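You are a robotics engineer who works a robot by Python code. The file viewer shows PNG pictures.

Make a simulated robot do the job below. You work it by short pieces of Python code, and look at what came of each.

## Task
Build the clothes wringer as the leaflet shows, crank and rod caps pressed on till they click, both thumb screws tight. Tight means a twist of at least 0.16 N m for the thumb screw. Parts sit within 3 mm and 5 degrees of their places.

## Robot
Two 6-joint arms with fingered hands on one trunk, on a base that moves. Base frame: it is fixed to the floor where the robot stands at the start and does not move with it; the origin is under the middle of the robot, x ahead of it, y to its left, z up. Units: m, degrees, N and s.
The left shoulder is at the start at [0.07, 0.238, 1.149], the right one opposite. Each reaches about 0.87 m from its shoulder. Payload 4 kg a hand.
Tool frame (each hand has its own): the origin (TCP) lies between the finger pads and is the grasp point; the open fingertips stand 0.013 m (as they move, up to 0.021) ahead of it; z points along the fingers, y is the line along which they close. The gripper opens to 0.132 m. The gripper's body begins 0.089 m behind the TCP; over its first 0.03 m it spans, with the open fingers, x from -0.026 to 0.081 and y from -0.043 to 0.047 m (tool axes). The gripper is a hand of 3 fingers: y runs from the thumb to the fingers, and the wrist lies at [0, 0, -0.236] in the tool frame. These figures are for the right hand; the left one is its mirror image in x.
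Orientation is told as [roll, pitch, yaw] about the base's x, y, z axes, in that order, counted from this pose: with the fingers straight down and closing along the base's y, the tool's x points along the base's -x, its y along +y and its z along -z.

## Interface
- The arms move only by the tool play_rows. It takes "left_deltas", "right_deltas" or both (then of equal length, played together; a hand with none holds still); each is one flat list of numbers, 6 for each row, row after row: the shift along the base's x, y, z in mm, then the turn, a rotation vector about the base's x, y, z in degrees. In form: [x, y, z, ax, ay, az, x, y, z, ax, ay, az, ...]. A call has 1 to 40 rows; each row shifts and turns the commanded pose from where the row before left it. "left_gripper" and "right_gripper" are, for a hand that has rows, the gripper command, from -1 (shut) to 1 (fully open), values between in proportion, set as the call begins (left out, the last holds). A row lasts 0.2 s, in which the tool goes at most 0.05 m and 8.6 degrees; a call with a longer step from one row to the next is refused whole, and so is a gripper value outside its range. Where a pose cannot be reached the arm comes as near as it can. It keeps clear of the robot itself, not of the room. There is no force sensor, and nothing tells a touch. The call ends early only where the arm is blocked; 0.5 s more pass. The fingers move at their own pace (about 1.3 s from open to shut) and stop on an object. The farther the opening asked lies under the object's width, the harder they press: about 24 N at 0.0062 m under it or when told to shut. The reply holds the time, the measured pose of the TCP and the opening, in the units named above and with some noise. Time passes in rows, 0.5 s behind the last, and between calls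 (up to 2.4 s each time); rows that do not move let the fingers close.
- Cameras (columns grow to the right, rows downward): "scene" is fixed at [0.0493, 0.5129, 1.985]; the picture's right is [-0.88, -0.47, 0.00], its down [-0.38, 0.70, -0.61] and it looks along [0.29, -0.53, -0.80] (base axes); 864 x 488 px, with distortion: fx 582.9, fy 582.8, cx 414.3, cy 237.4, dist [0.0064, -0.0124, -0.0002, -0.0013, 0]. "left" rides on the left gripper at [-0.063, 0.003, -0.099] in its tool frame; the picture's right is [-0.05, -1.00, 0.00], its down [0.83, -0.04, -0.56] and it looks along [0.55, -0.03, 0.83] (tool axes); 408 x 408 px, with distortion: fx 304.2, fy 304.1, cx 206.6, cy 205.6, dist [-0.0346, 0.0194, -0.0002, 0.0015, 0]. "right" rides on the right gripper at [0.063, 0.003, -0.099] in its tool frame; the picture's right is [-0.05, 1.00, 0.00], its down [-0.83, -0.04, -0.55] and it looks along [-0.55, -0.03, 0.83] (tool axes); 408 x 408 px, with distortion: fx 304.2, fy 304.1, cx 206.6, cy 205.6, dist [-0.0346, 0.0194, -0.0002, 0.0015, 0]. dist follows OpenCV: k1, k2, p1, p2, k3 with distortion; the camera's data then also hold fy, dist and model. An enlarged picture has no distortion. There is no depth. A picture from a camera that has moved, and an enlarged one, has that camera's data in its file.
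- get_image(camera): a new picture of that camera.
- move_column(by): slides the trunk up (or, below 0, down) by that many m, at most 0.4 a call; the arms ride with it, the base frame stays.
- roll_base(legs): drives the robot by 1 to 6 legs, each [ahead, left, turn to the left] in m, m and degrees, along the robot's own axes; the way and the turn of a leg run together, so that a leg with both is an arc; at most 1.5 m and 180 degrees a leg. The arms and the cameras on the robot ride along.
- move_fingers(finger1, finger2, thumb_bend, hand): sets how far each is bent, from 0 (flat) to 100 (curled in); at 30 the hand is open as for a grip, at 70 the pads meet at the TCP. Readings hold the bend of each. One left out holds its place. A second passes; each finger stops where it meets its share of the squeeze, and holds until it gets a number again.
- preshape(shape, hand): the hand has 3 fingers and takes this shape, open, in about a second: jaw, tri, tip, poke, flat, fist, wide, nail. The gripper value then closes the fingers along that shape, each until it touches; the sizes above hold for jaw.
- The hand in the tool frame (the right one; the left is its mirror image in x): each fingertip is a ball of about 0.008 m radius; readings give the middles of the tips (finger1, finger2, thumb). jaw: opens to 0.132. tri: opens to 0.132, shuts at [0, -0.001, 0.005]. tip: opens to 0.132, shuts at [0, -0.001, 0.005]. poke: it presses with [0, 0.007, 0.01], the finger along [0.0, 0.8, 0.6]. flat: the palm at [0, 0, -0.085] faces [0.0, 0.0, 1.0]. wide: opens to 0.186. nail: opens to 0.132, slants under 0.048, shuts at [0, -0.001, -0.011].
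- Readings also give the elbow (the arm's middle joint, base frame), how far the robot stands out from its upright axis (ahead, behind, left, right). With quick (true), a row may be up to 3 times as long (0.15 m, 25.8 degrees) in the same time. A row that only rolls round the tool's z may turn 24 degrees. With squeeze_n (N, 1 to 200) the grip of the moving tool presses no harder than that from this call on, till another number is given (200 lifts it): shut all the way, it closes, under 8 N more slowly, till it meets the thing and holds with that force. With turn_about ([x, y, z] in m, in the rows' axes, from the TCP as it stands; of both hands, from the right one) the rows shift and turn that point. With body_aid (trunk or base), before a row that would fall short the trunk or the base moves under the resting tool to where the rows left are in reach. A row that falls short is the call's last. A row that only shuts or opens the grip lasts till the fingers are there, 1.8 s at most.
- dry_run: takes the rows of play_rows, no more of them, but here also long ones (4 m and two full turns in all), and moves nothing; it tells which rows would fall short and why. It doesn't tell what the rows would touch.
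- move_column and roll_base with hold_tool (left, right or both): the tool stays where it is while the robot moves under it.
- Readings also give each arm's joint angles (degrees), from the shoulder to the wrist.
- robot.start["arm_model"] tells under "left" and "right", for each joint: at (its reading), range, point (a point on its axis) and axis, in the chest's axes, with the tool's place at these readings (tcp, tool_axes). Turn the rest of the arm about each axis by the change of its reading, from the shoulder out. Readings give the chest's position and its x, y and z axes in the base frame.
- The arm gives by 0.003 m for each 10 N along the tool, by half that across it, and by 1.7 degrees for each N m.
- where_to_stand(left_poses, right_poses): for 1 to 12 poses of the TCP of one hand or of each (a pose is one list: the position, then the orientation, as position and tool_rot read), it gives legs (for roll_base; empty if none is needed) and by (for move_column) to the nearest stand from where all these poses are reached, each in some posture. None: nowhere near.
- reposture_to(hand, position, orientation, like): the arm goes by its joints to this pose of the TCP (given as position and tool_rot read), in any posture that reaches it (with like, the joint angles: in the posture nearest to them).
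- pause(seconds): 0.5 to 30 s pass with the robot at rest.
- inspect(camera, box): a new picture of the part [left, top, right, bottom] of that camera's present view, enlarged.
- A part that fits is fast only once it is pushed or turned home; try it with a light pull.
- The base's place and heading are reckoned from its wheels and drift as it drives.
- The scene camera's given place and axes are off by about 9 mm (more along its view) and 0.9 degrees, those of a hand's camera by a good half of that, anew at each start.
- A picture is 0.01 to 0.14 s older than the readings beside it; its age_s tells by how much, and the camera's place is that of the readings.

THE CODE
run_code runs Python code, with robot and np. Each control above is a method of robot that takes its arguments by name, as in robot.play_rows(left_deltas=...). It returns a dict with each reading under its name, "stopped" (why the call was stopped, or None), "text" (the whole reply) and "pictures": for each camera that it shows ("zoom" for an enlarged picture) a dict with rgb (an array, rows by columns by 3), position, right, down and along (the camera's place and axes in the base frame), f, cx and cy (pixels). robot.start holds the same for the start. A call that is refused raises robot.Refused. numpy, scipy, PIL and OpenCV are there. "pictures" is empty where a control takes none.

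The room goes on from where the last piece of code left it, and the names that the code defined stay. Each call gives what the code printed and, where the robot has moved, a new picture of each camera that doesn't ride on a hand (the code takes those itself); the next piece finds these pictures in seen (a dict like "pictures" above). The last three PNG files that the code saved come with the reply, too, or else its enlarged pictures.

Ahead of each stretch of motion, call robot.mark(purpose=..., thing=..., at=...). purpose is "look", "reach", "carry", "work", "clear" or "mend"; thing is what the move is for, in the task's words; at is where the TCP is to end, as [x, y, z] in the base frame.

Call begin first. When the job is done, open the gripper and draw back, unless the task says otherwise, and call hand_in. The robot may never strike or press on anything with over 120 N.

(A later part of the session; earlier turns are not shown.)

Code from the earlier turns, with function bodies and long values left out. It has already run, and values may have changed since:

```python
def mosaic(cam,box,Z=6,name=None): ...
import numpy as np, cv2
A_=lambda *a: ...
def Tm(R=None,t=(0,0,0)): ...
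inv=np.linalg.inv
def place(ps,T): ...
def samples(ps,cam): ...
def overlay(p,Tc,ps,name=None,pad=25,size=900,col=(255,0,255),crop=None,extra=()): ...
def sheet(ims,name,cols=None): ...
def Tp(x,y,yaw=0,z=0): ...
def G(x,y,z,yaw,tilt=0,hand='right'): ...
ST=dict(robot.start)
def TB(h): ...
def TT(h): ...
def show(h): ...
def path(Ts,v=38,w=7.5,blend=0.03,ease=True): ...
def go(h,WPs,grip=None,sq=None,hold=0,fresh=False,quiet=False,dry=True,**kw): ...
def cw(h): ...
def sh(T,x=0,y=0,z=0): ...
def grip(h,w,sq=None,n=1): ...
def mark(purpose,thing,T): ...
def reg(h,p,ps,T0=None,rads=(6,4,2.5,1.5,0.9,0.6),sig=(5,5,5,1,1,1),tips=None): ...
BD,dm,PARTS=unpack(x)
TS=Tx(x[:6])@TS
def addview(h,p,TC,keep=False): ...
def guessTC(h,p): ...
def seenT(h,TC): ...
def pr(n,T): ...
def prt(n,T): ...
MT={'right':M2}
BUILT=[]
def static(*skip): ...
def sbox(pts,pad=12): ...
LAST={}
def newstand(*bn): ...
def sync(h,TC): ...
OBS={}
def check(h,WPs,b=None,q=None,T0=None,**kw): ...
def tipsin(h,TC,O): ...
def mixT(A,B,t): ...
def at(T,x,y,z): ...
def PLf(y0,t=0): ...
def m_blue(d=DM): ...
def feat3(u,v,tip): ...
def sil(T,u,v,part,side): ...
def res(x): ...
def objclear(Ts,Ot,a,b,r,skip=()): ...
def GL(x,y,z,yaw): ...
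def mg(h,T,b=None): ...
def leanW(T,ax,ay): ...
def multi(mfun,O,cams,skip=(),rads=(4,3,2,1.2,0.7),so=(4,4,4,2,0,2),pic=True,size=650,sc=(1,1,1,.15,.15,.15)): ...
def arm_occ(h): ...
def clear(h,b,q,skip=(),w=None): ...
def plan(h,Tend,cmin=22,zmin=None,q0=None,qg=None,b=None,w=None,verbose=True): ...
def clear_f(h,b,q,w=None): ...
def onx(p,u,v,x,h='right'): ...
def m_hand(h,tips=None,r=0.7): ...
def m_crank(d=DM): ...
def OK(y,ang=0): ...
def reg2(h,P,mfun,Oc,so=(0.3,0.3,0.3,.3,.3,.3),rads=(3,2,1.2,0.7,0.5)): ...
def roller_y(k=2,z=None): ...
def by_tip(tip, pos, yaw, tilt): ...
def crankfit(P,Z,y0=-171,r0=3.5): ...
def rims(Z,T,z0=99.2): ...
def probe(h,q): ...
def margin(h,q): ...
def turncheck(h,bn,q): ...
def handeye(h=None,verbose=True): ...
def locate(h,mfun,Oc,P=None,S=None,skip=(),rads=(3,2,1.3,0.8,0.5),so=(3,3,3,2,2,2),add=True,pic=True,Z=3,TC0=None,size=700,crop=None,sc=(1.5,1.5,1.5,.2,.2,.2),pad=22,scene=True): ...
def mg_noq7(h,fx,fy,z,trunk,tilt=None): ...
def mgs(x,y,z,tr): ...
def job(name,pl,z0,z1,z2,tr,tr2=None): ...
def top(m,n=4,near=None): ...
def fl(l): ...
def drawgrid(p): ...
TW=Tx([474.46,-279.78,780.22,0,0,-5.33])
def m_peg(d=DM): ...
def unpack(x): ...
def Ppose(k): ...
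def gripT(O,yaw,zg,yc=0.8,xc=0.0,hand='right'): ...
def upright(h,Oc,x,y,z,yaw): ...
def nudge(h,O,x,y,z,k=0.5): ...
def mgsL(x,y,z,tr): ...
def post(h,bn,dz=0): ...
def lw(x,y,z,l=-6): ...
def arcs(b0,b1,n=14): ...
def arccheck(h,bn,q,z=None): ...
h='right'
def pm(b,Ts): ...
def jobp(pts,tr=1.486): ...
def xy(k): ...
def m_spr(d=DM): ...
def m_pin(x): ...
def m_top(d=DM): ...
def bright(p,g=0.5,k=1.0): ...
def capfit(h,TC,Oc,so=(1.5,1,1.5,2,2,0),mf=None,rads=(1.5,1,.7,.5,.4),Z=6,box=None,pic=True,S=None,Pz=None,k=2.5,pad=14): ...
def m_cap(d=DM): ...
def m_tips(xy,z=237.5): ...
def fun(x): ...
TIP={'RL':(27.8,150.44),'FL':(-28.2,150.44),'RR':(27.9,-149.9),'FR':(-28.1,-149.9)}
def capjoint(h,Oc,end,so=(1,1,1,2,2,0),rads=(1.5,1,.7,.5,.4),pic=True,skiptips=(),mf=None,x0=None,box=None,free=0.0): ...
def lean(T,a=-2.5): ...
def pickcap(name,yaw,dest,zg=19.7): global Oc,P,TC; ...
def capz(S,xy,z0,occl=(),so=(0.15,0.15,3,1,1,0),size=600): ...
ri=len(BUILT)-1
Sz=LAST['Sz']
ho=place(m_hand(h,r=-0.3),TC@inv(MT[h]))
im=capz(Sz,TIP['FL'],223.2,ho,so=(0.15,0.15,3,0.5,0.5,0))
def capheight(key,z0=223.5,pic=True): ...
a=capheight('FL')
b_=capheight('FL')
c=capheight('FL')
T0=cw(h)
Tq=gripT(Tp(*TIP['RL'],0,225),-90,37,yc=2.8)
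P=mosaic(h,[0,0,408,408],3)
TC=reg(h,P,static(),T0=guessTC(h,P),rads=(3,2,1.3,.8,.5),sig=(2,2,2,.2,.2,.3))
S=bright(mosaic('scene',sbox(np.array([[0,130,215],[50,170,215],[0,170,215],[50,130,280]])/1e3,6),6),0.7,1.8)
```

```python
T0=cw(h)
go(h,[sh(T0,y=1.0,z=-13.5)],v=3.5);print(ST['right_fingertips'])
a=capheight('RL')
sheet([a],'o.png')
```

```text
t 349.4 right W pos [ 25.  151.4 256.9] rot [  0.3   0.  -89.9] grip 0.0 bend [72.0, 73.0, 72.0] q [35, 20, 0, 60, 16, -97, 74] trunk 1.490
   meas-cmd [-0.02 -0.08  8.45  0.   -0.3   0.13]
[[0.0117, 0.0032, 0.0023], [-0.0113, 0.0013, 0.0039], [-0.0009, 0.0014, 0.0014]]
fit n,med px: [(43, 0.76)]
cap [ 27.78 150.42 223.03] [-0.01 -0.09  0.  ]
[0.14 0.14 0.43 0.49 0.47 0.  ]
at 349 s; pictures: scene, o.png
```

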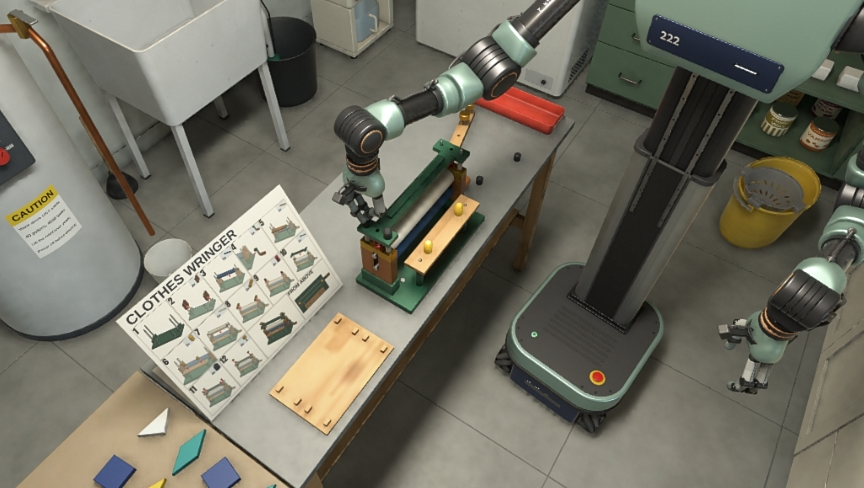

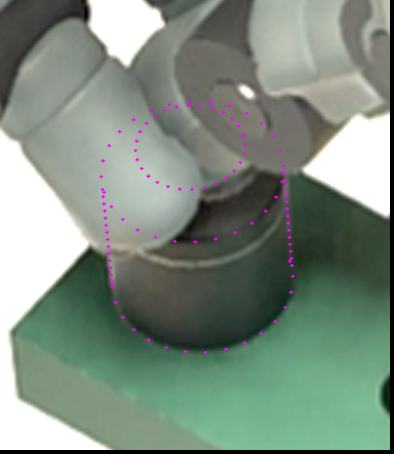

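```python
BUILT[ri]=(m_cap,Tp(*TIP['RL'],0,223.1))
tr=1.49
Rs=[(-28,-150,275),(28,-150,275),(0,-150,300),(0,-150,245),(0,-230,280)]
j0=jobp(Rs+[xy(k)+(z,) for k in ('cap2','cap4') for z in (19,70)],tr)
j1=jobp([xy('scr1')+(z,) for z in (62,110)],tr);j2=jobp([xy('scr2')+(z,) for z in (62,110)],tr)
for nm,m in (('caps',j0),('caps+s1',np.minimum(j0,j1)),('caps+s2',np.minimum(j0,j2)),('all',np.min([j0,j1,j2],0))): print(nm,fl(top(m,4)),fl(top(m,2,near=(-0.01,-0.61,79))))
jl=jobp([(0,150,305),(0,150,250)],tr);print('L',fl(top(jl,4,near=(-0.13,-0.85,80))))
```

```text
caps [(19.0, -0.19, -0.78, 80.0), (19.0, -0.21, -0.72, 75.0), (19.0, -0.13, -0.9, 90.0), (18.0, -0.23, -0.66, 70.0)] [(19.0, -0.21, -0.72, 75.0), (19.0, -0.19, -0.78, 80.0)]
caps+s1 [(19.0, -0.13, -0.9, 90.0), (18.0, -0.15, -0.84, 85.0), (18.0, -0.11, -0.88, 90.0), (18.0, -0.09, -0.88, 90.0)] [(17.0, -0.15, -0.78, 80.0), (18.0, -0.15, -0.84, 85.0)]
caps+s2 [(19.0, -0.13, -0.9, 90.0), (18.0, -0.13, -0.88, 90.0), (17.0, -0.11, -0.9, 90.0), (17.0, -0.11, -0.92, 90.0)] [(16.0, -0.13, -0.78, 80.0), (19.0, -0.13, -0.9, 90.0)]
all [(19.0, -0.13, -0.9, 90.0), (18.0, -0.13, -0.88, 90.0), (17.0, -0.11, -0.9, 90.0), (17.0, -0.11, -0.92, 90.0)] [(16.0, -0.13, -0.78, 80.0), (19.0, -0.13, -0.9, 90.0)]
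L [(23.0, -0.13, -0.56, 90.0), (23.0, -0.15, -0.56, 90.0), (22.0, -0.11, -0.56, 90.0), (24.0, -0.17, -0.56, 90.0)]
at 349 s; pictures: none, as the robot has not moved
```

```python
bn=(-0.13,-0.80,82);bN=bn+(1.49,)
T1=sh(cw(h),z=38);q1=check(h,[T1]);arccheck(h,bn,q1)
mark('clear','black rod cap',T1)
go(h,[sh(cw(h),z=16)],v=10,quiet=True,ease=False) if False else None
go(h,[T1],v=20)
O=Ppose('cap4');Tg=lean(gripT(O,0,19.7,yc=1.0));mark('reach','black rod cap',Tg)
newstand(*bn);show(h)
sheet([capheight('RL'),capheight('FL')],'a.png')
P=mosaic(h,[0,0,408,408],3);TC=reg(h,P,static(),T0=guessTC(h,P),rads=(12,9,6,4,2.5,1.5,0.9,0.6),sig=(8,8,2,.25,.25,1));overlay(P,TC,static(),'o.png',size=800,crop=[0,0,1224,1224]);prt('seen',seenT(h,TC));prt('read',TT(h))
W=[G(-125,-200,210,-55),G(-85,-370,105,-15),sh(Tg,z=42),sh(Tg,z=30)];q1=check(h,W,w=8.3,v=46)
```

```text
rows 2 min margin 14 at row 1 [37, 21, 0, 63, 17, -101, 74] max step 2 end q [37, 21, 0, 63, 17, -101, 74] clearance ((12, 'fingers', 'capFL'), 0)
arc clearance (26, 'fingers', 'capFL') legs ok True min x -0.13
[[25, 151, 286], [4, 126, 286], [-17, 99, 286], [-37, 73, 286], [-58, 47, 286], [-78, 20, 286], [-98, -7, 286], [-108, -20, 286]]
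t 350.5 right W pos [ 25.2 151.2 285.3] rot [  0.3  -0.2 -90. ] grip 0.0 bend [72.0, 73.0, 70.0] q [36, 21, 0, 66, 17, -102, 75] trunk 1.491
   meas-cmd [ 0.2  -0.26 -1.15 -0.2  -0.3   0.03]
base [-0.1365, -0.8019, 82.0]
t 352.9 right W pos [-113.8  -26.7  287.4] rot [  0.3  -0.2 -86.7] grip 0.0 bend [72.0, 72.0, 70.0] q [36, 21, 0, 65, 17, -102, 75] trunk 1.489
fit n,med px: [(100, 0.32)]
cap [ 27.74 150.39 223.15] [ 0.11 -0.07 -0.  ]
[0.13 0.13 0.34 0.44 0.43 0.  ]
fit n,med px: [(100, 0.36)]
cap [-28.22 150.43 223.18] [ 0.06 -0.05 -0.  ]
[0.12 0.13 0.35 0.44 0.42 0.  ]
fit n,med px: [(142, 0.41)]
reg [-0.73 -0.37 -0.08 -0.11 -0.01  0.15] sd [0.98 0.57 0.54 0.07 0.14 0.15]
seen [-113.51  -26.43  285.6 ] [  0.41  -0.29 -86.78]
read [-113.84  -26.7   287.45] [  0.3   -0.2  -86.67]
rows 12 min margin 12 at row 1 [22, 25, 0, 81, 24, -103, 68] max step 12 end q [-39, 42, 0, 88, 43, -48, -5] clearance ((25, 'fingers', 'top'), 2)
at 357 s; pictures: scene, a.png, o.png
```

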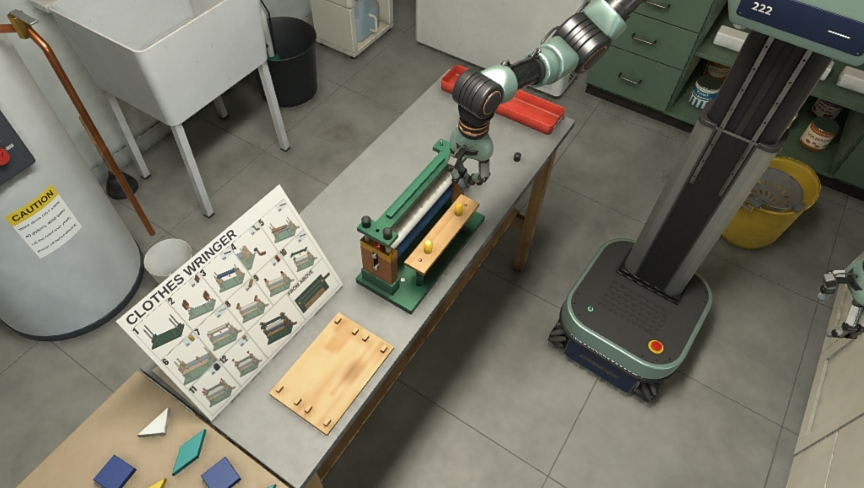

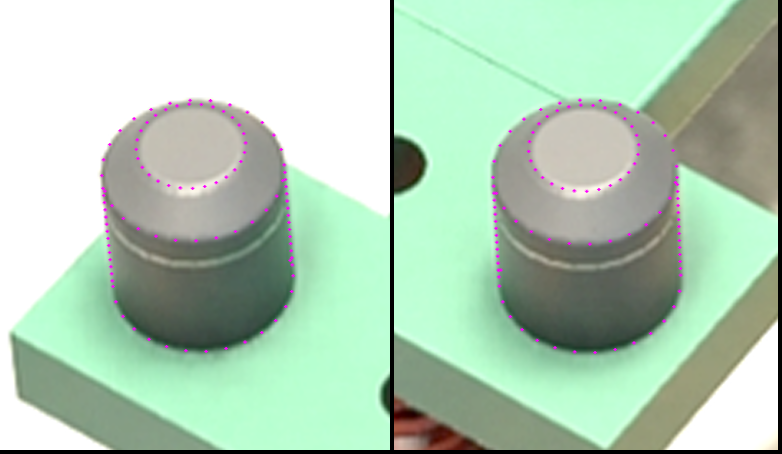

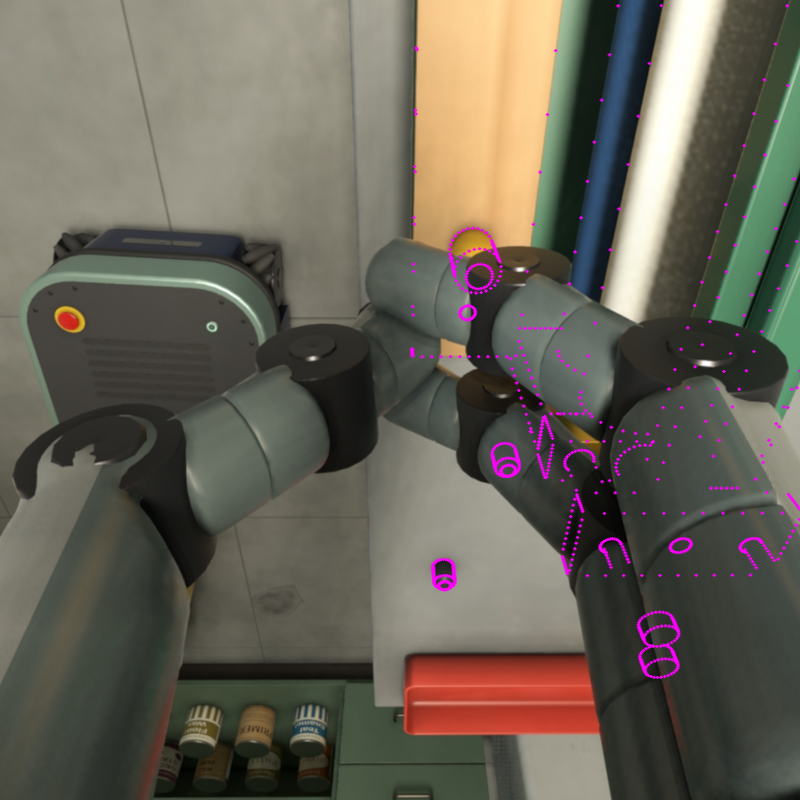

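```python
addview(h,P,TC);sync(h,TC)
go(h,W,w=8.3,v=46,blend=0.018,grip=40)
P=mosaic(h,[0,0,408,408],3)
TC,Oc=locate(h,m_cap,inv(guessTC(h,P))@O,P=P,skip=('cap4',),so=(3,3,1,.2,.2,0),sc=(3,3,1.5,.2,.2,.3),rads=(5,3,2,1.3,.8,.5));pr('in tool',MT[h]@Oc)
```

```text
TW [ 470.01 -272.07  780.15   -4.91] res [0.0, -0.0, 0.05, -0.07, -0.11, -0.0]
t 362.2 right W pos [ -67.8 -426.6   49.9] rot [2.5 0.2 0. ] grip 38.9 bend [58.0, 58.0, 58.0] q [-39, 42, 0, 88, 44, -47, -5] trunk 1.490
   meas-cmd [ 1.1  -0.06  0.15 -0.    0.2   0.01]
fit n,med px: [(101, 0.85), (50, 0.47)]
cam [-2.63  0.28  0.93  0.05 -0.03  0.07] sd [0.96 0.64 0.6  0.17 0.2  0.25] 
obj [-1.21  2.72  0.84  0.04 -0.01  0.  ] sd [0.22 0.07 0.53 0.18 0.19 0.  ]
OBJECT [ -69.59 -425.47    0.06] [ 0.05  0.04 -0.07]
TW [ 469.73 -270.72  780.18   -4.89] res [-0.28, -1.33, 0.72, -0.01, 0.05, 0.06]
in tool [ 2.41  1.72 49.13] [ 177.5     0.17 -179.93]
at 362 s; pictures: scene, o.png
```

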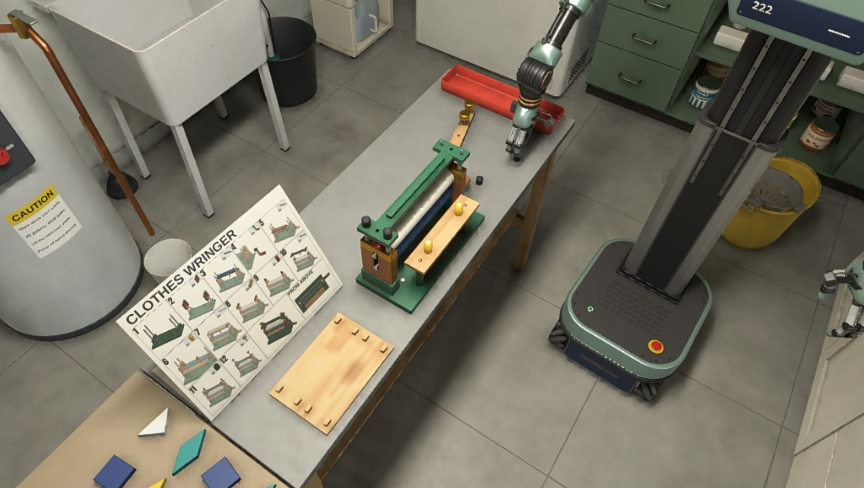

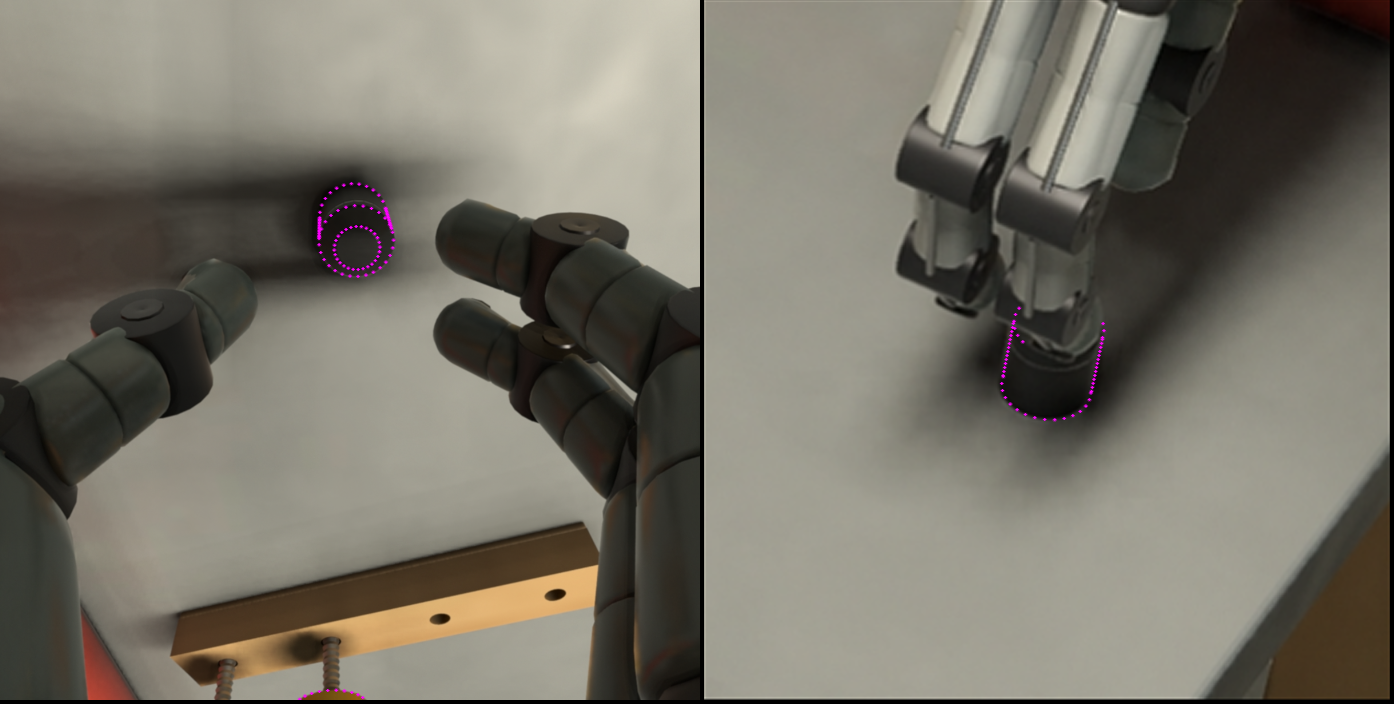

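```python
pickcap('cap4',0,G(28,-150,242,80))
```

```text
t 363.4 right W pos [ -69.6 -423.    20.5] rot [ 2.4  0.2 -0.1] grip 38.9 bend [58.0, 58.0, 58.0] q [-34, 37, 0, 81, 42, -47, -11] trunk 1.490
   meas-cmd [-0.23  3.51  0.52 -0.1   0.2  -0.11]
fit n,med px: [(97, 0.96), (6, 0.16)]
cam [ 0.14  0.27  0.11 -0.01  0.    0.  ] sd [1.85 1.29 1.37 0.2  0.2  0.3 ] 
obj [-0.12 -0.4   0.45  0.02  0.01  0.  ] sd [0.23 0.07 0.41 0.18 0.19 0.  ]
OBJECT [ -69.4  -425.74    0.82] [ 0.02 -0.    0.  ]
in tool [-0.45 -3.08 19.2 ] [177.65   0.17 179.87]
[[-12.   30.7  15.5]
 [ 11.5  30.8  16.3]
 [ -0.1 -26.1  13.8]]
axis at grip height [-0.4 -2.5  5.2] dz -0.4
off
at 363 s; pictures: scene, n.png
```

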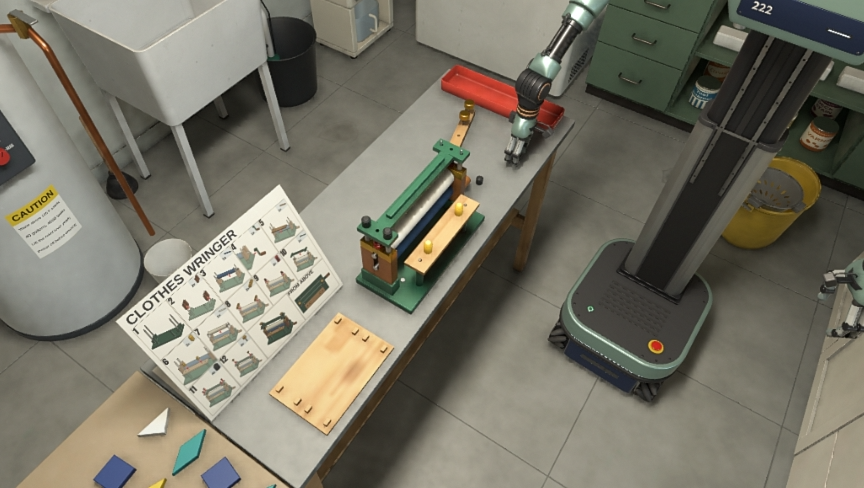

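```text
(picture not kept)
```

```python
go(h,[sh(cw(h),x=0.4,y=-3.4,z=-0.3)],v=10,ease=False,quiet=True)
grip(h,0,24);del PARTS['cap4']
mark('carry','black rod cap',G(28,-150,242,80))
go(h,[sh(cw(h),z=28)],v=14)
P=mosaic(h,[0,0,408,408],3)
Oc=inv(MT[h])@Tm((MT[h]@Oc)[:3,:3],A_(0,1.2,19.6)/1e3)
TC,Oc=locate(h,m_cap,Oc,P=P,so=(2,2,1.5,4,4,0),sc=(1.5,1.5,1.5,.2,.2,.3),pic=False,add=False)
Oc=capfit(h,TC,Oc,so=(1,1,1,3,3,0))
```

```text
t 365.8 right W pos [ -69.4 -426.8   19.7] rot [ 2.4  0.1 -0. ] grip 11.0 bend [70.0, 66.0, 67.0] q [-34, 37, 0, 81, 42, -47, -11] trunk 1.490
   tips [[11.6, 8.6, 3.6], [-12.1, 15.2, 6.0], [0.3, -11.2, 3.1]]
t 367.1 right W pos [ -70. -427.   49.] rot [ 2.5  0.1 -0.2] grip 10.7 bend [70.0, 66.0, 67.0] q [-39, 42, 0, 88, 43, -48, -5] trunk 1.490
   meas-cmd [-0.98  2.87  1.32  0.    0.1  -0.21]
fit n,med px: [(46, 0.45), (9, 0.09)]
cam [ 0.03 -0.63  0.3   0.05  0.    0.  ] sd [0.95 0.75 0.97 0.16 0.19 0.29] 
obj [ 0.59  0.35 -0.12 -5.09  2.29  0.  ] sd [0.52 0.37 0.69 0.98 0.67 0.  ]
OBJECT [ -69.75 -424.56   28.33] [-4.96  2.22 -0.14]
fit n,med px: [(50, 0.78), (11, 0.31)]
obj [ 0.04 -0.27 -0.17 -0.69  0.34  0.  ] sd [0.21 0.14 0.26 0.4  0.31 0.  ]
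OBJECT [ -69.72 -424.85   28.18] [-5.65  2.57 -0.18]
in tool [-0.63  1.25 19.87] [ 171.86   -2.45 -179.88]
at 367 s; pictures: scene, n.png, o.png
```

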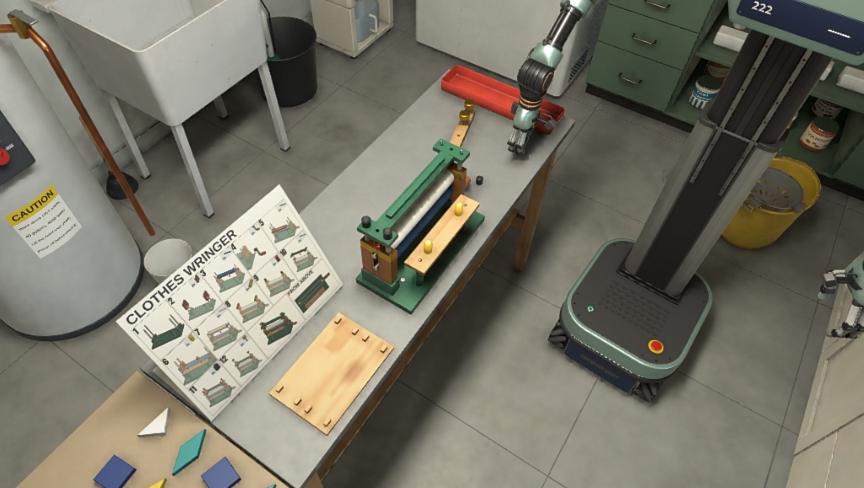

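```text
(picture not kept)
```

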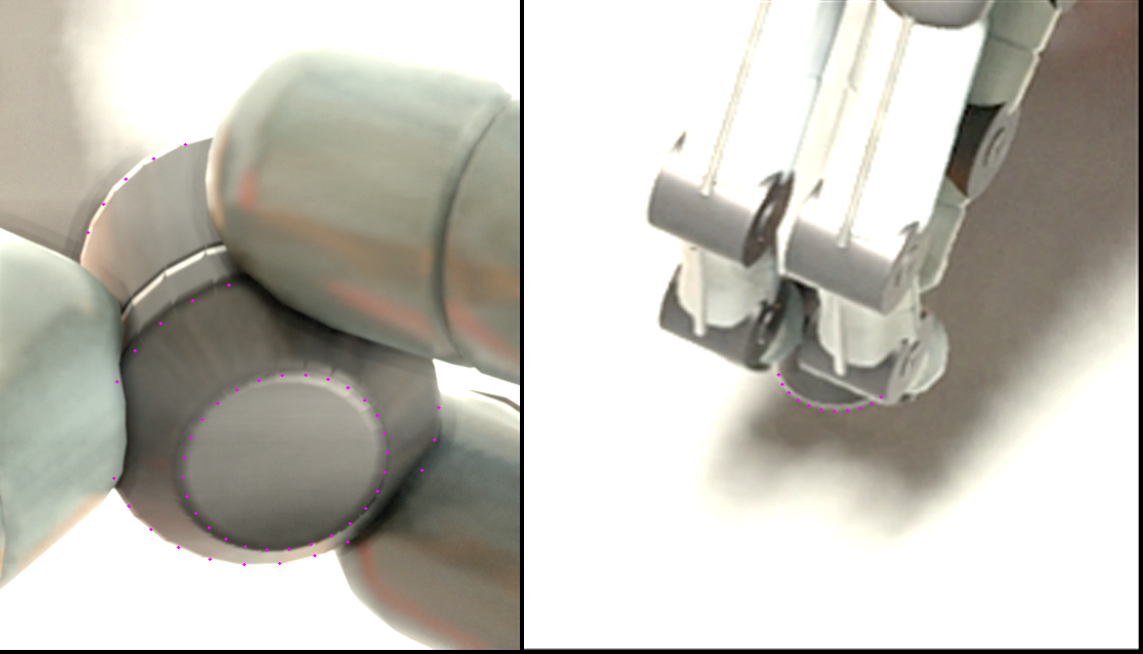

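```python
sync(h,TC)
Th=upright(h,Oc,TIP['RR'][0],TIP['RR'][1]-1,246,80);prt('Th',Th)
W=[mixT(G(-45,-330,165,35),at(Th,-45,-330,165),0.05),at(mixT(G(0,0,0,65),Th,0.4),10,-225,270),sh(Th,y=-10,z=10),Th]
q1=check(h,W,v=44,w=8.3,blend=0.015)
Ts=path([TB(h)]+[TW@T for T in W],v=44,w=8.3,blend=0.015);oc=objclear(Ts,MT[h]@Oc,(0,0,8),(0,0,15),12);print(oc);assert min(o[0] for o in oc[:-1])>5
go(h,W,v=44,w=8.3,blend=0.015)
TC,Oc=capjoint(h,Oc,-1,skiptips=('RL','FL'),so=(1,1,1,2.5,2.5,0))
```

```text
Th [  31.63 -153.05  265.44] [ 8.14 -2.44 79.83]
rows 12 min margin 26 at row 11 [15, 50, 0, 68, 56, -89, -100] max step 14 end q [15, 50, 0, 68, 56, -89, -100] clearance ((14, 'fingers', 'rods'), 11)
[(162, 'crank'), (147, 'crank'), (136, 'crank'), (131, 'crank'), (132, 'crank'), (121, 'crank'), (107, 'top'), (82, 'top'), (63, 'top'), (45, 'top'), (17, 'rods'), (3, 'rods')]
t 370.8 right W pos [  31.9 -152.3  266.5] rot [ 7.8 -2.8 80.1] grip 10.6 bend [70.0, 66.0, 67.0] q [14, 51, 0, 69, 57, -89, -99] trunk 1.489
   meas-cmd [ 0.24  0.73  1.08  0.3  -0.4   0.25]
fit n,med px: [(823, 0.78), (46, 0.81), (46, 0.45)]
cam [ 1.29  0.66  0.15 -0.02 -0.1  -0.27] obj [ 0.27 -0.09 -0.06  2.24 -0.03  0.  ] sd [0.16 0.1  0.19 0.32 0.31 0.  ]
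OBJECT [  27.92 -148.91  246.25] [ 1.73 -0.38 80.48]
in tool [-0.89  1.15 19.92] [ 174.1    -2.42 -179.89]
at 371 s; pictures: scene, o.png
```

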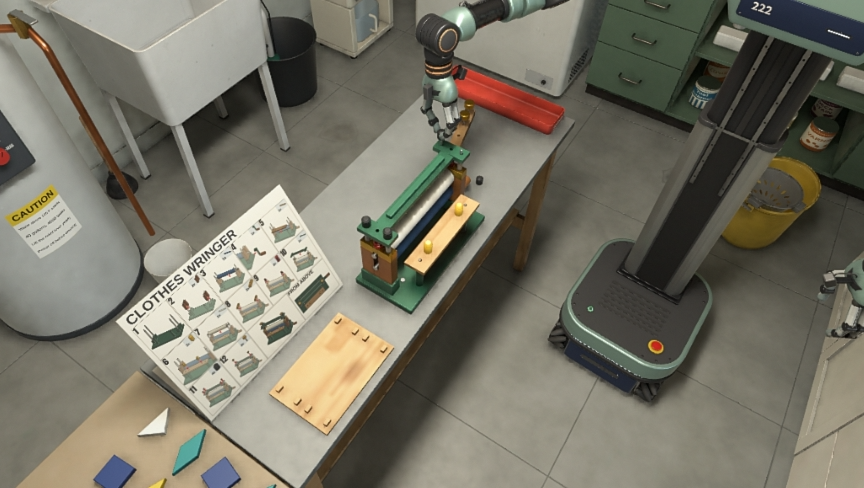

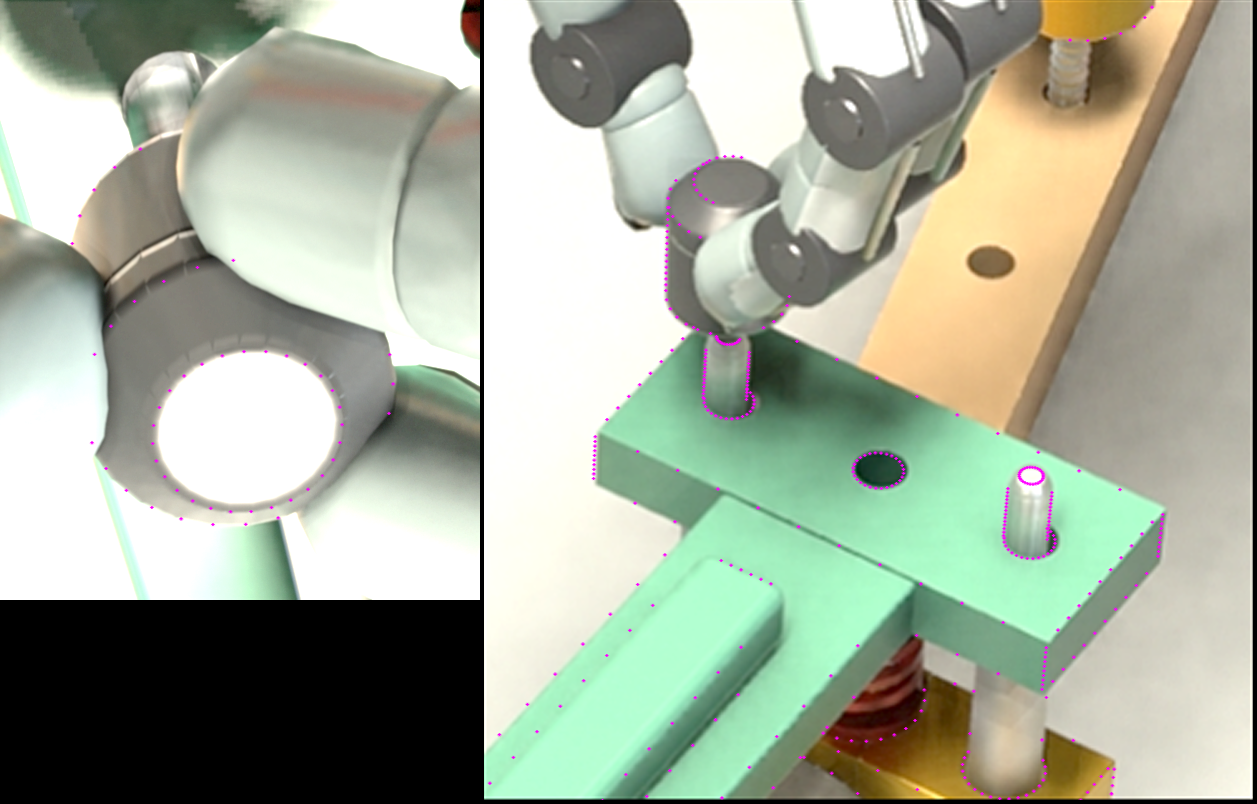

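```python
def fitcap(key,end,skip):
    global TC,Oc
    x,y=TIP[key]
    go(h,[nudge(h,TC@Oc,x,y,239.6,k=0.8)],v=5,w=3)
    TC,Oc=capjoint(h,Oc,end,skiptips=skip,pic=False);O=TC@Oc;p=O[:3,3]*1e3;tilt=np.degrees(np.arccos(O[2,2]))
    if np.hypot(p[0]-x,p[1]-y)>1.5 or tilt>2.5: print('not true yet');TC,Oc=capjoint(h,Oc,end,skiptips=skip);return False
    return presscap(key,end,skip)
def presscap(key,end,skip):
    global TC,Oc
    x,y=TIP[key];p=(TC@Oc)[:3,3]*1e3
    T0=cw(h);dx,dy=(x-p[0])*.8,(y-p[1])*.8;mark('work','black rod cap',sh(T0,dx,dy,223.2-p[2]))
    go(h,[sh(T0,dx,dy,-1.5),sh(T0,dx,dy,226.5-p[2])],v=3.5,blend=0.0005)
    TC,Oc=capjoint(h,Oc,end,so=(1,1,2,2,2,0),rads=(2.5,1.5,1,.7,.5,.4),skiptips=skip,pic=False);p=(TC@Oc)[:3,3]*1e3
    if p[2]>229: print('not on');TC,Oc=capjoint(h,Oc,end,skiptips=skip);return False
    go(h,[sh(cw(h),z=223.2-p[2]-9.5)],v=3.2)
    sheet([capheight(key)],'o.png');return True
fitcap('RR',-1,('RL','FL'))
```

```text
t 372.2 right W pos [  32.3 -155.1  260.1] rot [ 6.6 -2.3 80.1] grip 10.6 bend [70.0, 66.0, 67.0] q [13, 50, 0, 70, 55, -89, -99] trunk 1.489
   meas-cmd [ 1.14 -1.23  1.21  0.12 -0.17  0.2 ]
fit n,med px: [(725, 0.73), (43, 0.74), (38, 0.32)]
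cam [ 2.11  0.63  1.23  0.04 -0.26 -0.3 ] obj [-0.    0.45 -1.59  0.4   1.86  0.  ] sd [0.19 0.14 0.23 0.38 0.4  0.  ]
OBJECT [  27.37 -151.21  238.87] [ 0.75  2.01 80.43]
in tool [-0.82  1.44 21.55] [ 174.49   -4.27 -179.7 ]
t 373.4 right W pos [  32.3 -152.1  250.1] rot [ 6.6 -2.3 80. ] grip 10.7 bend [70.0, 66.0, 67.0] q [14, 49, 0, 68, 54, -88, -100] trunk 1.489
   meas-cmd [ 0.67  0.73  3.58  0.12 -0.17  0.1 ]
fit n,med px: [(647, 0.69), (43, 0.99), (37, 1.25)]
cam [ 0.94 -0.1   0.45  0.   -0.12 -0.37] obj [ 0.38 -0.16 -0.79  0.08  0.53  0.  ] sd [0.25 0.14 0.26 0.4  0.41 0.  ]
OBJECT [  28.42 -149.53  227.28] [ 0.89  2.45 80.46]
in tool [-1.14  1.2  22.35] [ 174.56   -4.8  -179.65]
t 374.8 right W pos [  31.9 -151.7  241.1] rot [ 6.5 -2.4 80.2] grip 11.3 bend [71.0, 67.0, 67.0] q [15, 47, 0, 66, 52, -87, -102] trunk 1.490
   meas-cmd [ 0.33  1.1   8.16  0.21 -0.29  0.3 ]
fit n,med px: [(44, 0.6)]
cap [  27.9  -149.9   223.08] [-0. -0.  0.]
[0.13 0.14 0.41 0.48 0.47 0.  ]
at 375 s; pictures: scene, n.png, o.png
```

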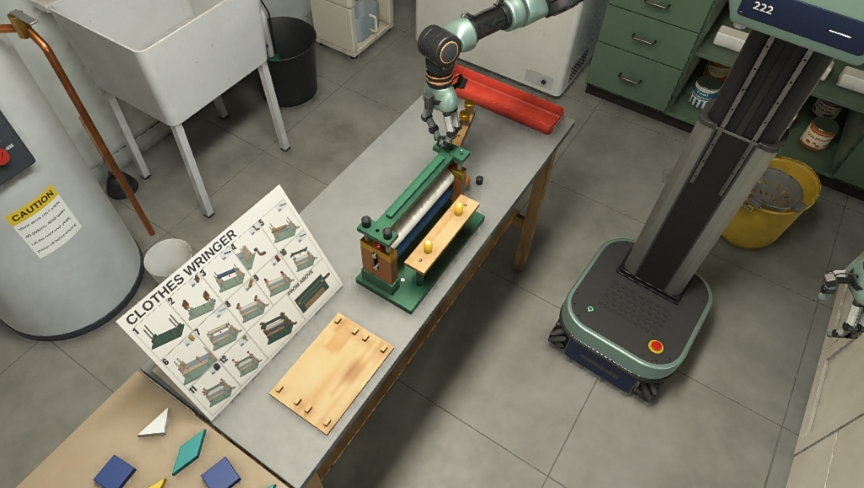

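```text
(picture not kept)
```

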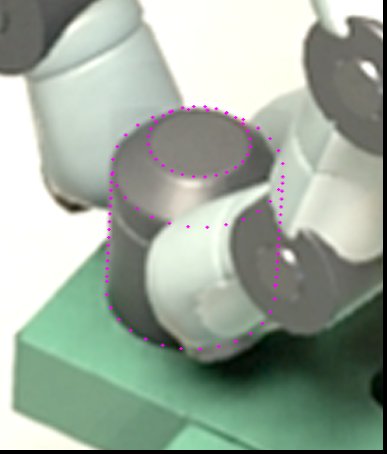

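```python
BUILT.append((m_cap,Tp(*TIP['RR'],0,223.1)));OBS['capRR']=np.array([[27.9,-149.9,z,10] for z in (230,237)],float)
T0=sh(cw(h),z=7.5);O=Ppose('cap2');Tg=lean(gripT(O,92,19.7,yc=1.0),-1.5)
W=[sh(T0,z=26),at(mixT(T0,Tg,0.4),15,-235,255),at(Tg,-22,-292,130),sh(Tg,z=42),sh(Tg,z=30)];q1=check(h,W,v=44,blend=0.016);check(h,[Tg],T0=W[-1],q=q1)
mark('clear','black rod cap',W[0])
go(h,[T0],v=8,ease=False,quiet=True);grip(h,38)
mark('reach','black rod cap',Tg)
go(h,W,v=44,blend=0.016)
sheet([capheight('RR')],'a.png')
P=mosaic(h,[0,0,408,408],3)
TC,Oc=locate(h,m_cap,inv(guessTC(h,P))@O,P=P,skip=('cap2',),so=(2,2,1,.2,.2,0),sc=(2,2,1.5,.2,.2,.3));pr('in tool',MT[h]@Oc)
```

```text
rows 9 min margin 26 at row 0 [14, 49, 0, 68, 54, -89, -100] max step 13 end q [-6, 36, 0, 63, 42, -64, -113] clearance ((2, 'fingers', 'capRR'), 0)
rows 2 min margin 41 at row 1 [-1, 32, 0, 53, 40, -60, -118] max step 5 end q [-1, 32, 0, 53, 40, -60, -118] clearance ((20, 'fingers', 'crank'), 0)
t 376.8 right W pos [  31.5 -152.8  241.3] rot [ 6.7 -2.2 80.1] grip 37.2 bend [58.0, 58.0, 59.0] q [14, 48, 0, 66, 53, -87, -101] trunk 1.490
   tips [[11.5, 27.8, 4.4], [-12.5, 26.7, 5.9], [-0.5, -28.2, 3.5]]
t 379.1 right W pos [ -25.1 -287.3   51.2] rot [ 1.4  0.  92.1] grip 37.5 bend [58.0, 58.0, 58.0] q [-8, 36, 0, 66, 42, -64, -112] trunk 1.490
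   meas-cmd [-1.59 -2.9   1.52  0.   -0.1   0.09]
fit n,med px: [(98, 0.25)]
cap [  27.87 -149.91  222.88] [ 0.06 -0.03 -0.  ]
[0.12 0.14 0.28 0.46 0.42 0.  ]
fit n,med px: [(168, 0.73), (93, 0.34)]
cam [-0.81  1.42  0.24 -0.15  0.05  0.77] sd [0.44 0.68 0.42 0.16 0.15 0.11] 
obj [-0.29 -1.39 -0.54  0.01  0.02  0.  ] sd [0.08 0.21 0.47 0.19 0.19 0.  ]
OBJECT [ -24.63 -284.13    0.18] [ 0.15  0.5  -0.61]
TW [ 469.2  -271.49  780.16   -4.83] res [-0.64, -0.4, -0.72, -0.47, -0.17, 0.55]
in tool [-1.49 -2.3  51.75] [-179.98    1.38  -87.88]
at 379 s; pictures: scene, a.png, o.png
```

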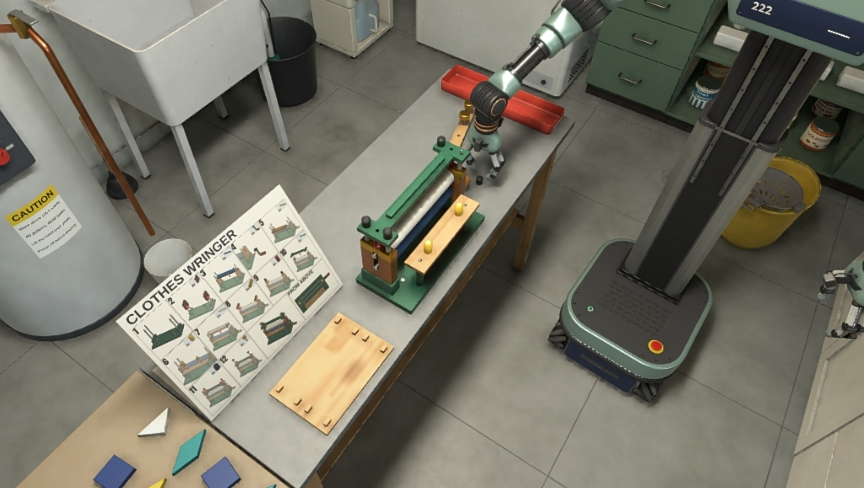

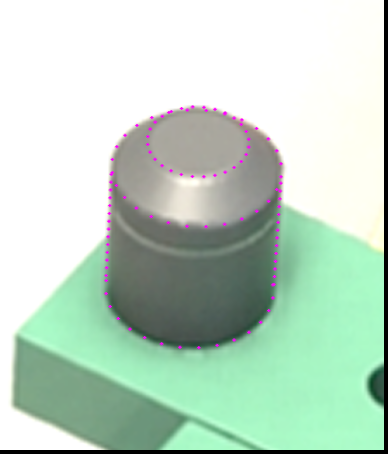

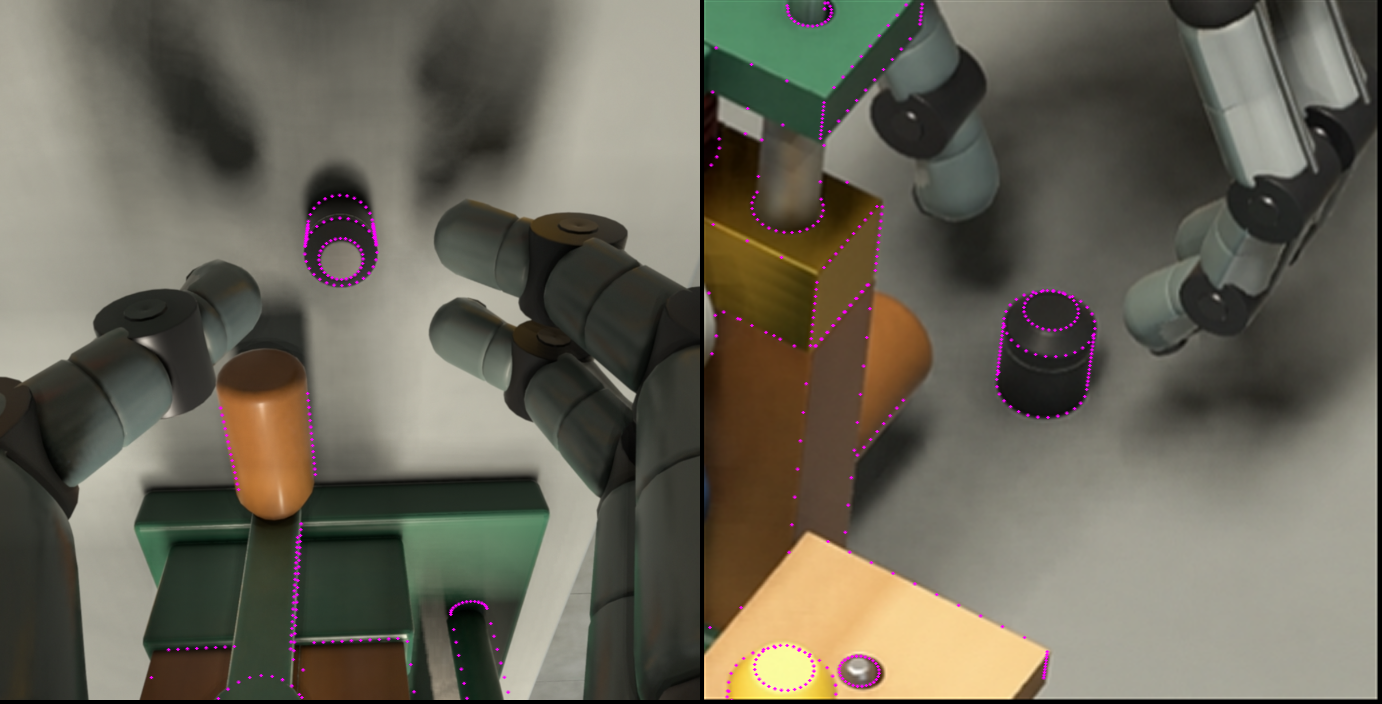

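```python
import inspect
r=pickcap('cap2',92,G(-28,-150,242,90));print(r)
```

```text
t 380.4 right W pos [ -21.6 -282.5   19.5] rot [ 2.   0.4 92.2] grip 37.5 bend [58.0, 58.0, 58.0] q [-1, 33, 0, 54, 41, -60, -118] trunk 1.490
   meas-cmd [ 2.06  1.36 -0.46 -0.38 -0.51  0.23]
fit n,med px: [(138, 0.79), (96, 0.36)]
cam [ 0.23 -0.77  0.28 -0.09  0.07  0.42] sd [0.41 0.74 0.33 0.16 0.17 0.13] 
obj [ 0.97 -0.74 -0.69  0.01 -0.01  0.  ] sd [0.06 0.17 0.35 0.19 0.18 0.  ]
OBJECT [ -24.24 -285.16   -0.95] [ 0.09  0.29 -0.31]
in tool [ 1.92  0.9  20.13] [-179.59    1.95  -87.71]
[[-25.2 -10.6  15.7]
 [-26.4  12.3  15.6]
 [ 29.5   3.7  15.6]]
axis at grip height [2.  1.5 6.1] dz -0.8
t 381.8 right W pos [ -21.8 -284.3   18.8] rot [ 1.9  0.3 92.2] grip 10.0 bend [69.0, 67.0, 66.0] q [-1, 33, 0, 54, 41, -60, -118] trunk 1.490
   meas-cmd [ 1.94  0.89 -0.57 -0.28 -0.61  0.23]
[[0.0113, 0.0112, 0.0046], [-0.0125, 0.0118, 0.0052], [-0.0002, -0.0156, 0.0044]]
t 383.2 right W pos [ -21.5 -282.9   46.6] rot [ 2.   0.1 92.6] grip 9.5 bend [69.0, 68.0, 66.0] q [-6, 36, 0, 63, 43, -64, -114] trunk 1.490
   meas-cmd [ 2.23  2.22 -0.77 -0.08 -0.5   0.63]
fit n,med px: [(122, 0.52), (56, 0.58)]
cam [ 0.44 -0.99 -1.59 -0.02  0.12  0.56] sd [0.42 0.66 0.59 0.16 0.14 0.14] 
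obj [ 0.67  0.68  1.2  -0.22 -1.11  0.  ] sd [0.21 0.35 0.58 0.5  0.61 0.  ]
OBJECT [ -23.7  -284.69   28.98] [ 0.07 -0.64 -0.06]
fit n,med px: [(65, 1.3), (64, 0.79)]
obj [-0.07 -0.15  0.44 -0.07 -1.29  0.  ] sd [0.1  0.12 0.17 0.27 0.31 0.  ]
OBJECT [ -23.78 -284.84   29.43] [-0.   -1.93 -0.06]
in tool [-0.5   0.64 17.93] [-179.89    4.35  -87.7 ]
True
at 383 s; pictures: scene, n.png, o.png
```

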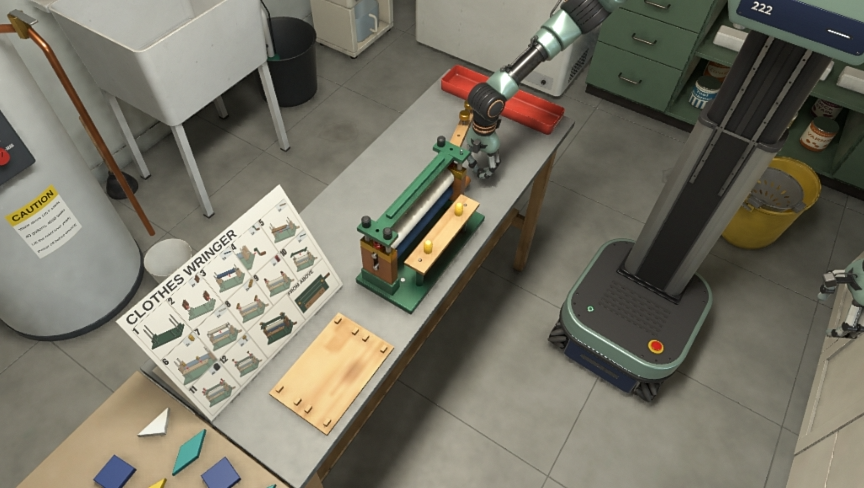

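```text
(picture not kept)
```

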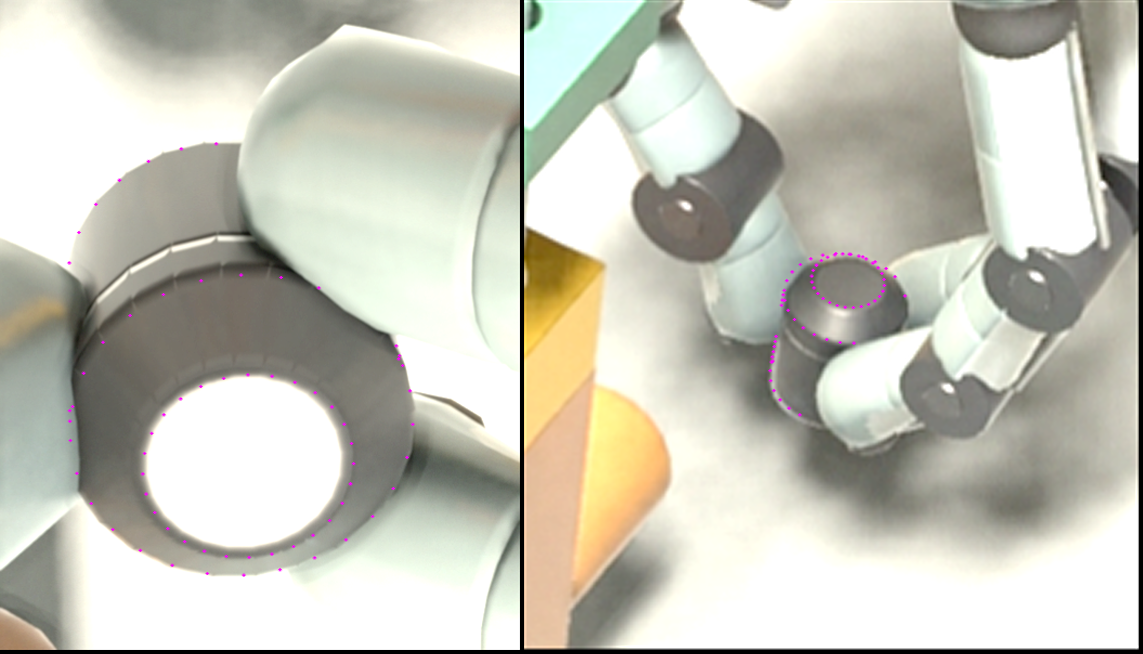

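```python
Oc=capfit(h,TC,Oc,so=(1,1,1,3,3,0),pic=True)
sync(h,TC)
Te=upright(h,Oc,*TIP['FR'],246,90)
pr('end',Te)
W=[G(-22,-290,150,91),G(-25,-225,272,90),sh(Te,z=6),Te]
check(h,W)
Ts=path([TB(h)]+[TW@T for T in W])
print(objclear(Ts,MT[h]@Oc,(0,0,0),(0,0,23),10))
print({k:np.round(v,0).tolist() if len(v)<4 else v.shape for k,v in OBS.items()})
```

```text
fit n,med px: [(63, 1.31), (63, 0.76)]
obj [ 0.03  0.01  0.01  0.05 -0.13  0.  ] sd [0.1  0.13 0.18 0.28 0.3  0.  ]
OBJECT [ -23.74 -284.83   29.44] [ 0.04 -2.06 -0.06]
in tool [-0.51  0.61 17.92] [-179.84    4.48  -87.7 ]
end [ -26.09 -150.41  263.82] [175.51   0.02 -90.  ]
rows 10 min margin 19 at row 9 [12, 44, 0, 80, 48, -96, -100] max step 10 end q [12, 44, 0, 80, 48, -96, -100] clearance ((1, 'fingers', 'capRR'), 9)
[(29, 'crank'), (50, 'crank'), (78, 'crank'), (84, 'crank'), (87, 'top'), (70, 'top'), (56, 'top'), (36, 'rods'), (7, 'rods'), (-3, 'rods')]
{'rods': (72, 4), 'posts': (20, 4), 'blkR': (28, 4), 'leaflet': (294, 4), 'blkL': (28, 4), 'roller': (24, 4), 'crank': (10, 4), 'board': (39, 4), 'pegs': (6, 4), 'white': (26, 4), 'pbL': (7, 4), 'pbR': (7, 4), 'sprR': [[0.0, -150.0, 180.0, 11.0], [0.0, -150.0, 190.0, 11.0], [0.0, -150.0, 197.0, 11.0]], 'sprL': [[0.0, 150.0, 180.0, 11.0], [0.0, 150.0, 190.0, 11.0], [0.0, 150.0, 197.0, 11.0]], 'top': (104, 4), 'capRL': [[28.0, 150.0, 230.0, 10.0], [28.0, 150.0, 237.0, 10.0]], 'capFL': [[-28.0, 150.0, 230.0, 10.0], [-28.0, 150.0, 237.0, 10.0]], 'capRR': [[28.0, -150.0, 230.0, 10.0], [28.0, -150.0, 237.0, 10.0]]}
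at 383 s; pictures: o.png
```

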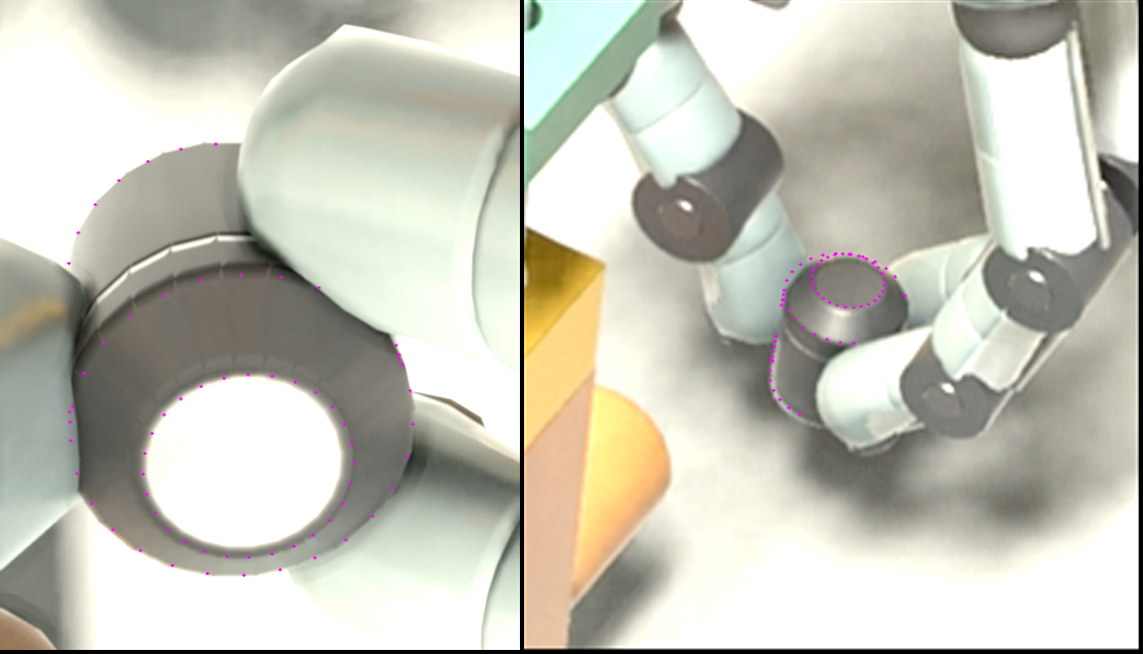

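```python
mark('carry','black rod cap',upright(h,Oc,*TIP['FR'],239.6,90))
go(h,W,v=45)
TC,Oc=capjoint(h,Oc,-1,skiptips=('RL','FL','RR'))
```

```text
t 385.3 right W pos [ -26.5 -147.1  263.2] rot [ 4.   0.2 90.3] grip 9.2 bend [69.0, 68.0, 67.0] q [13, 44, 0, 80, 47, -96, -100] trunk 1.490
   meas-cmd [-0.42  3.35 -0.57 -0.22 -0.49  0.33]
fit n,med px: [(854, 0.75), (58, 1.1), (57, 0.87)]
cam [-0.09 -0.04  1.3  -0.11  0.02 -0.36] obj [ 0.37 -0.25  1.29  0.76 -0.99  0.  ] sd [0.12 0.15 0.18 0.32 0.36 0.  ]
OBJECT [ -27.65 -146.15  245.73] [ 0.72 -1.68 -1.58]
in tool [-0.25  0.35 16.61] [-179.08    5.47  -87.69]
at 385 s; pictures: scene, o.png
```

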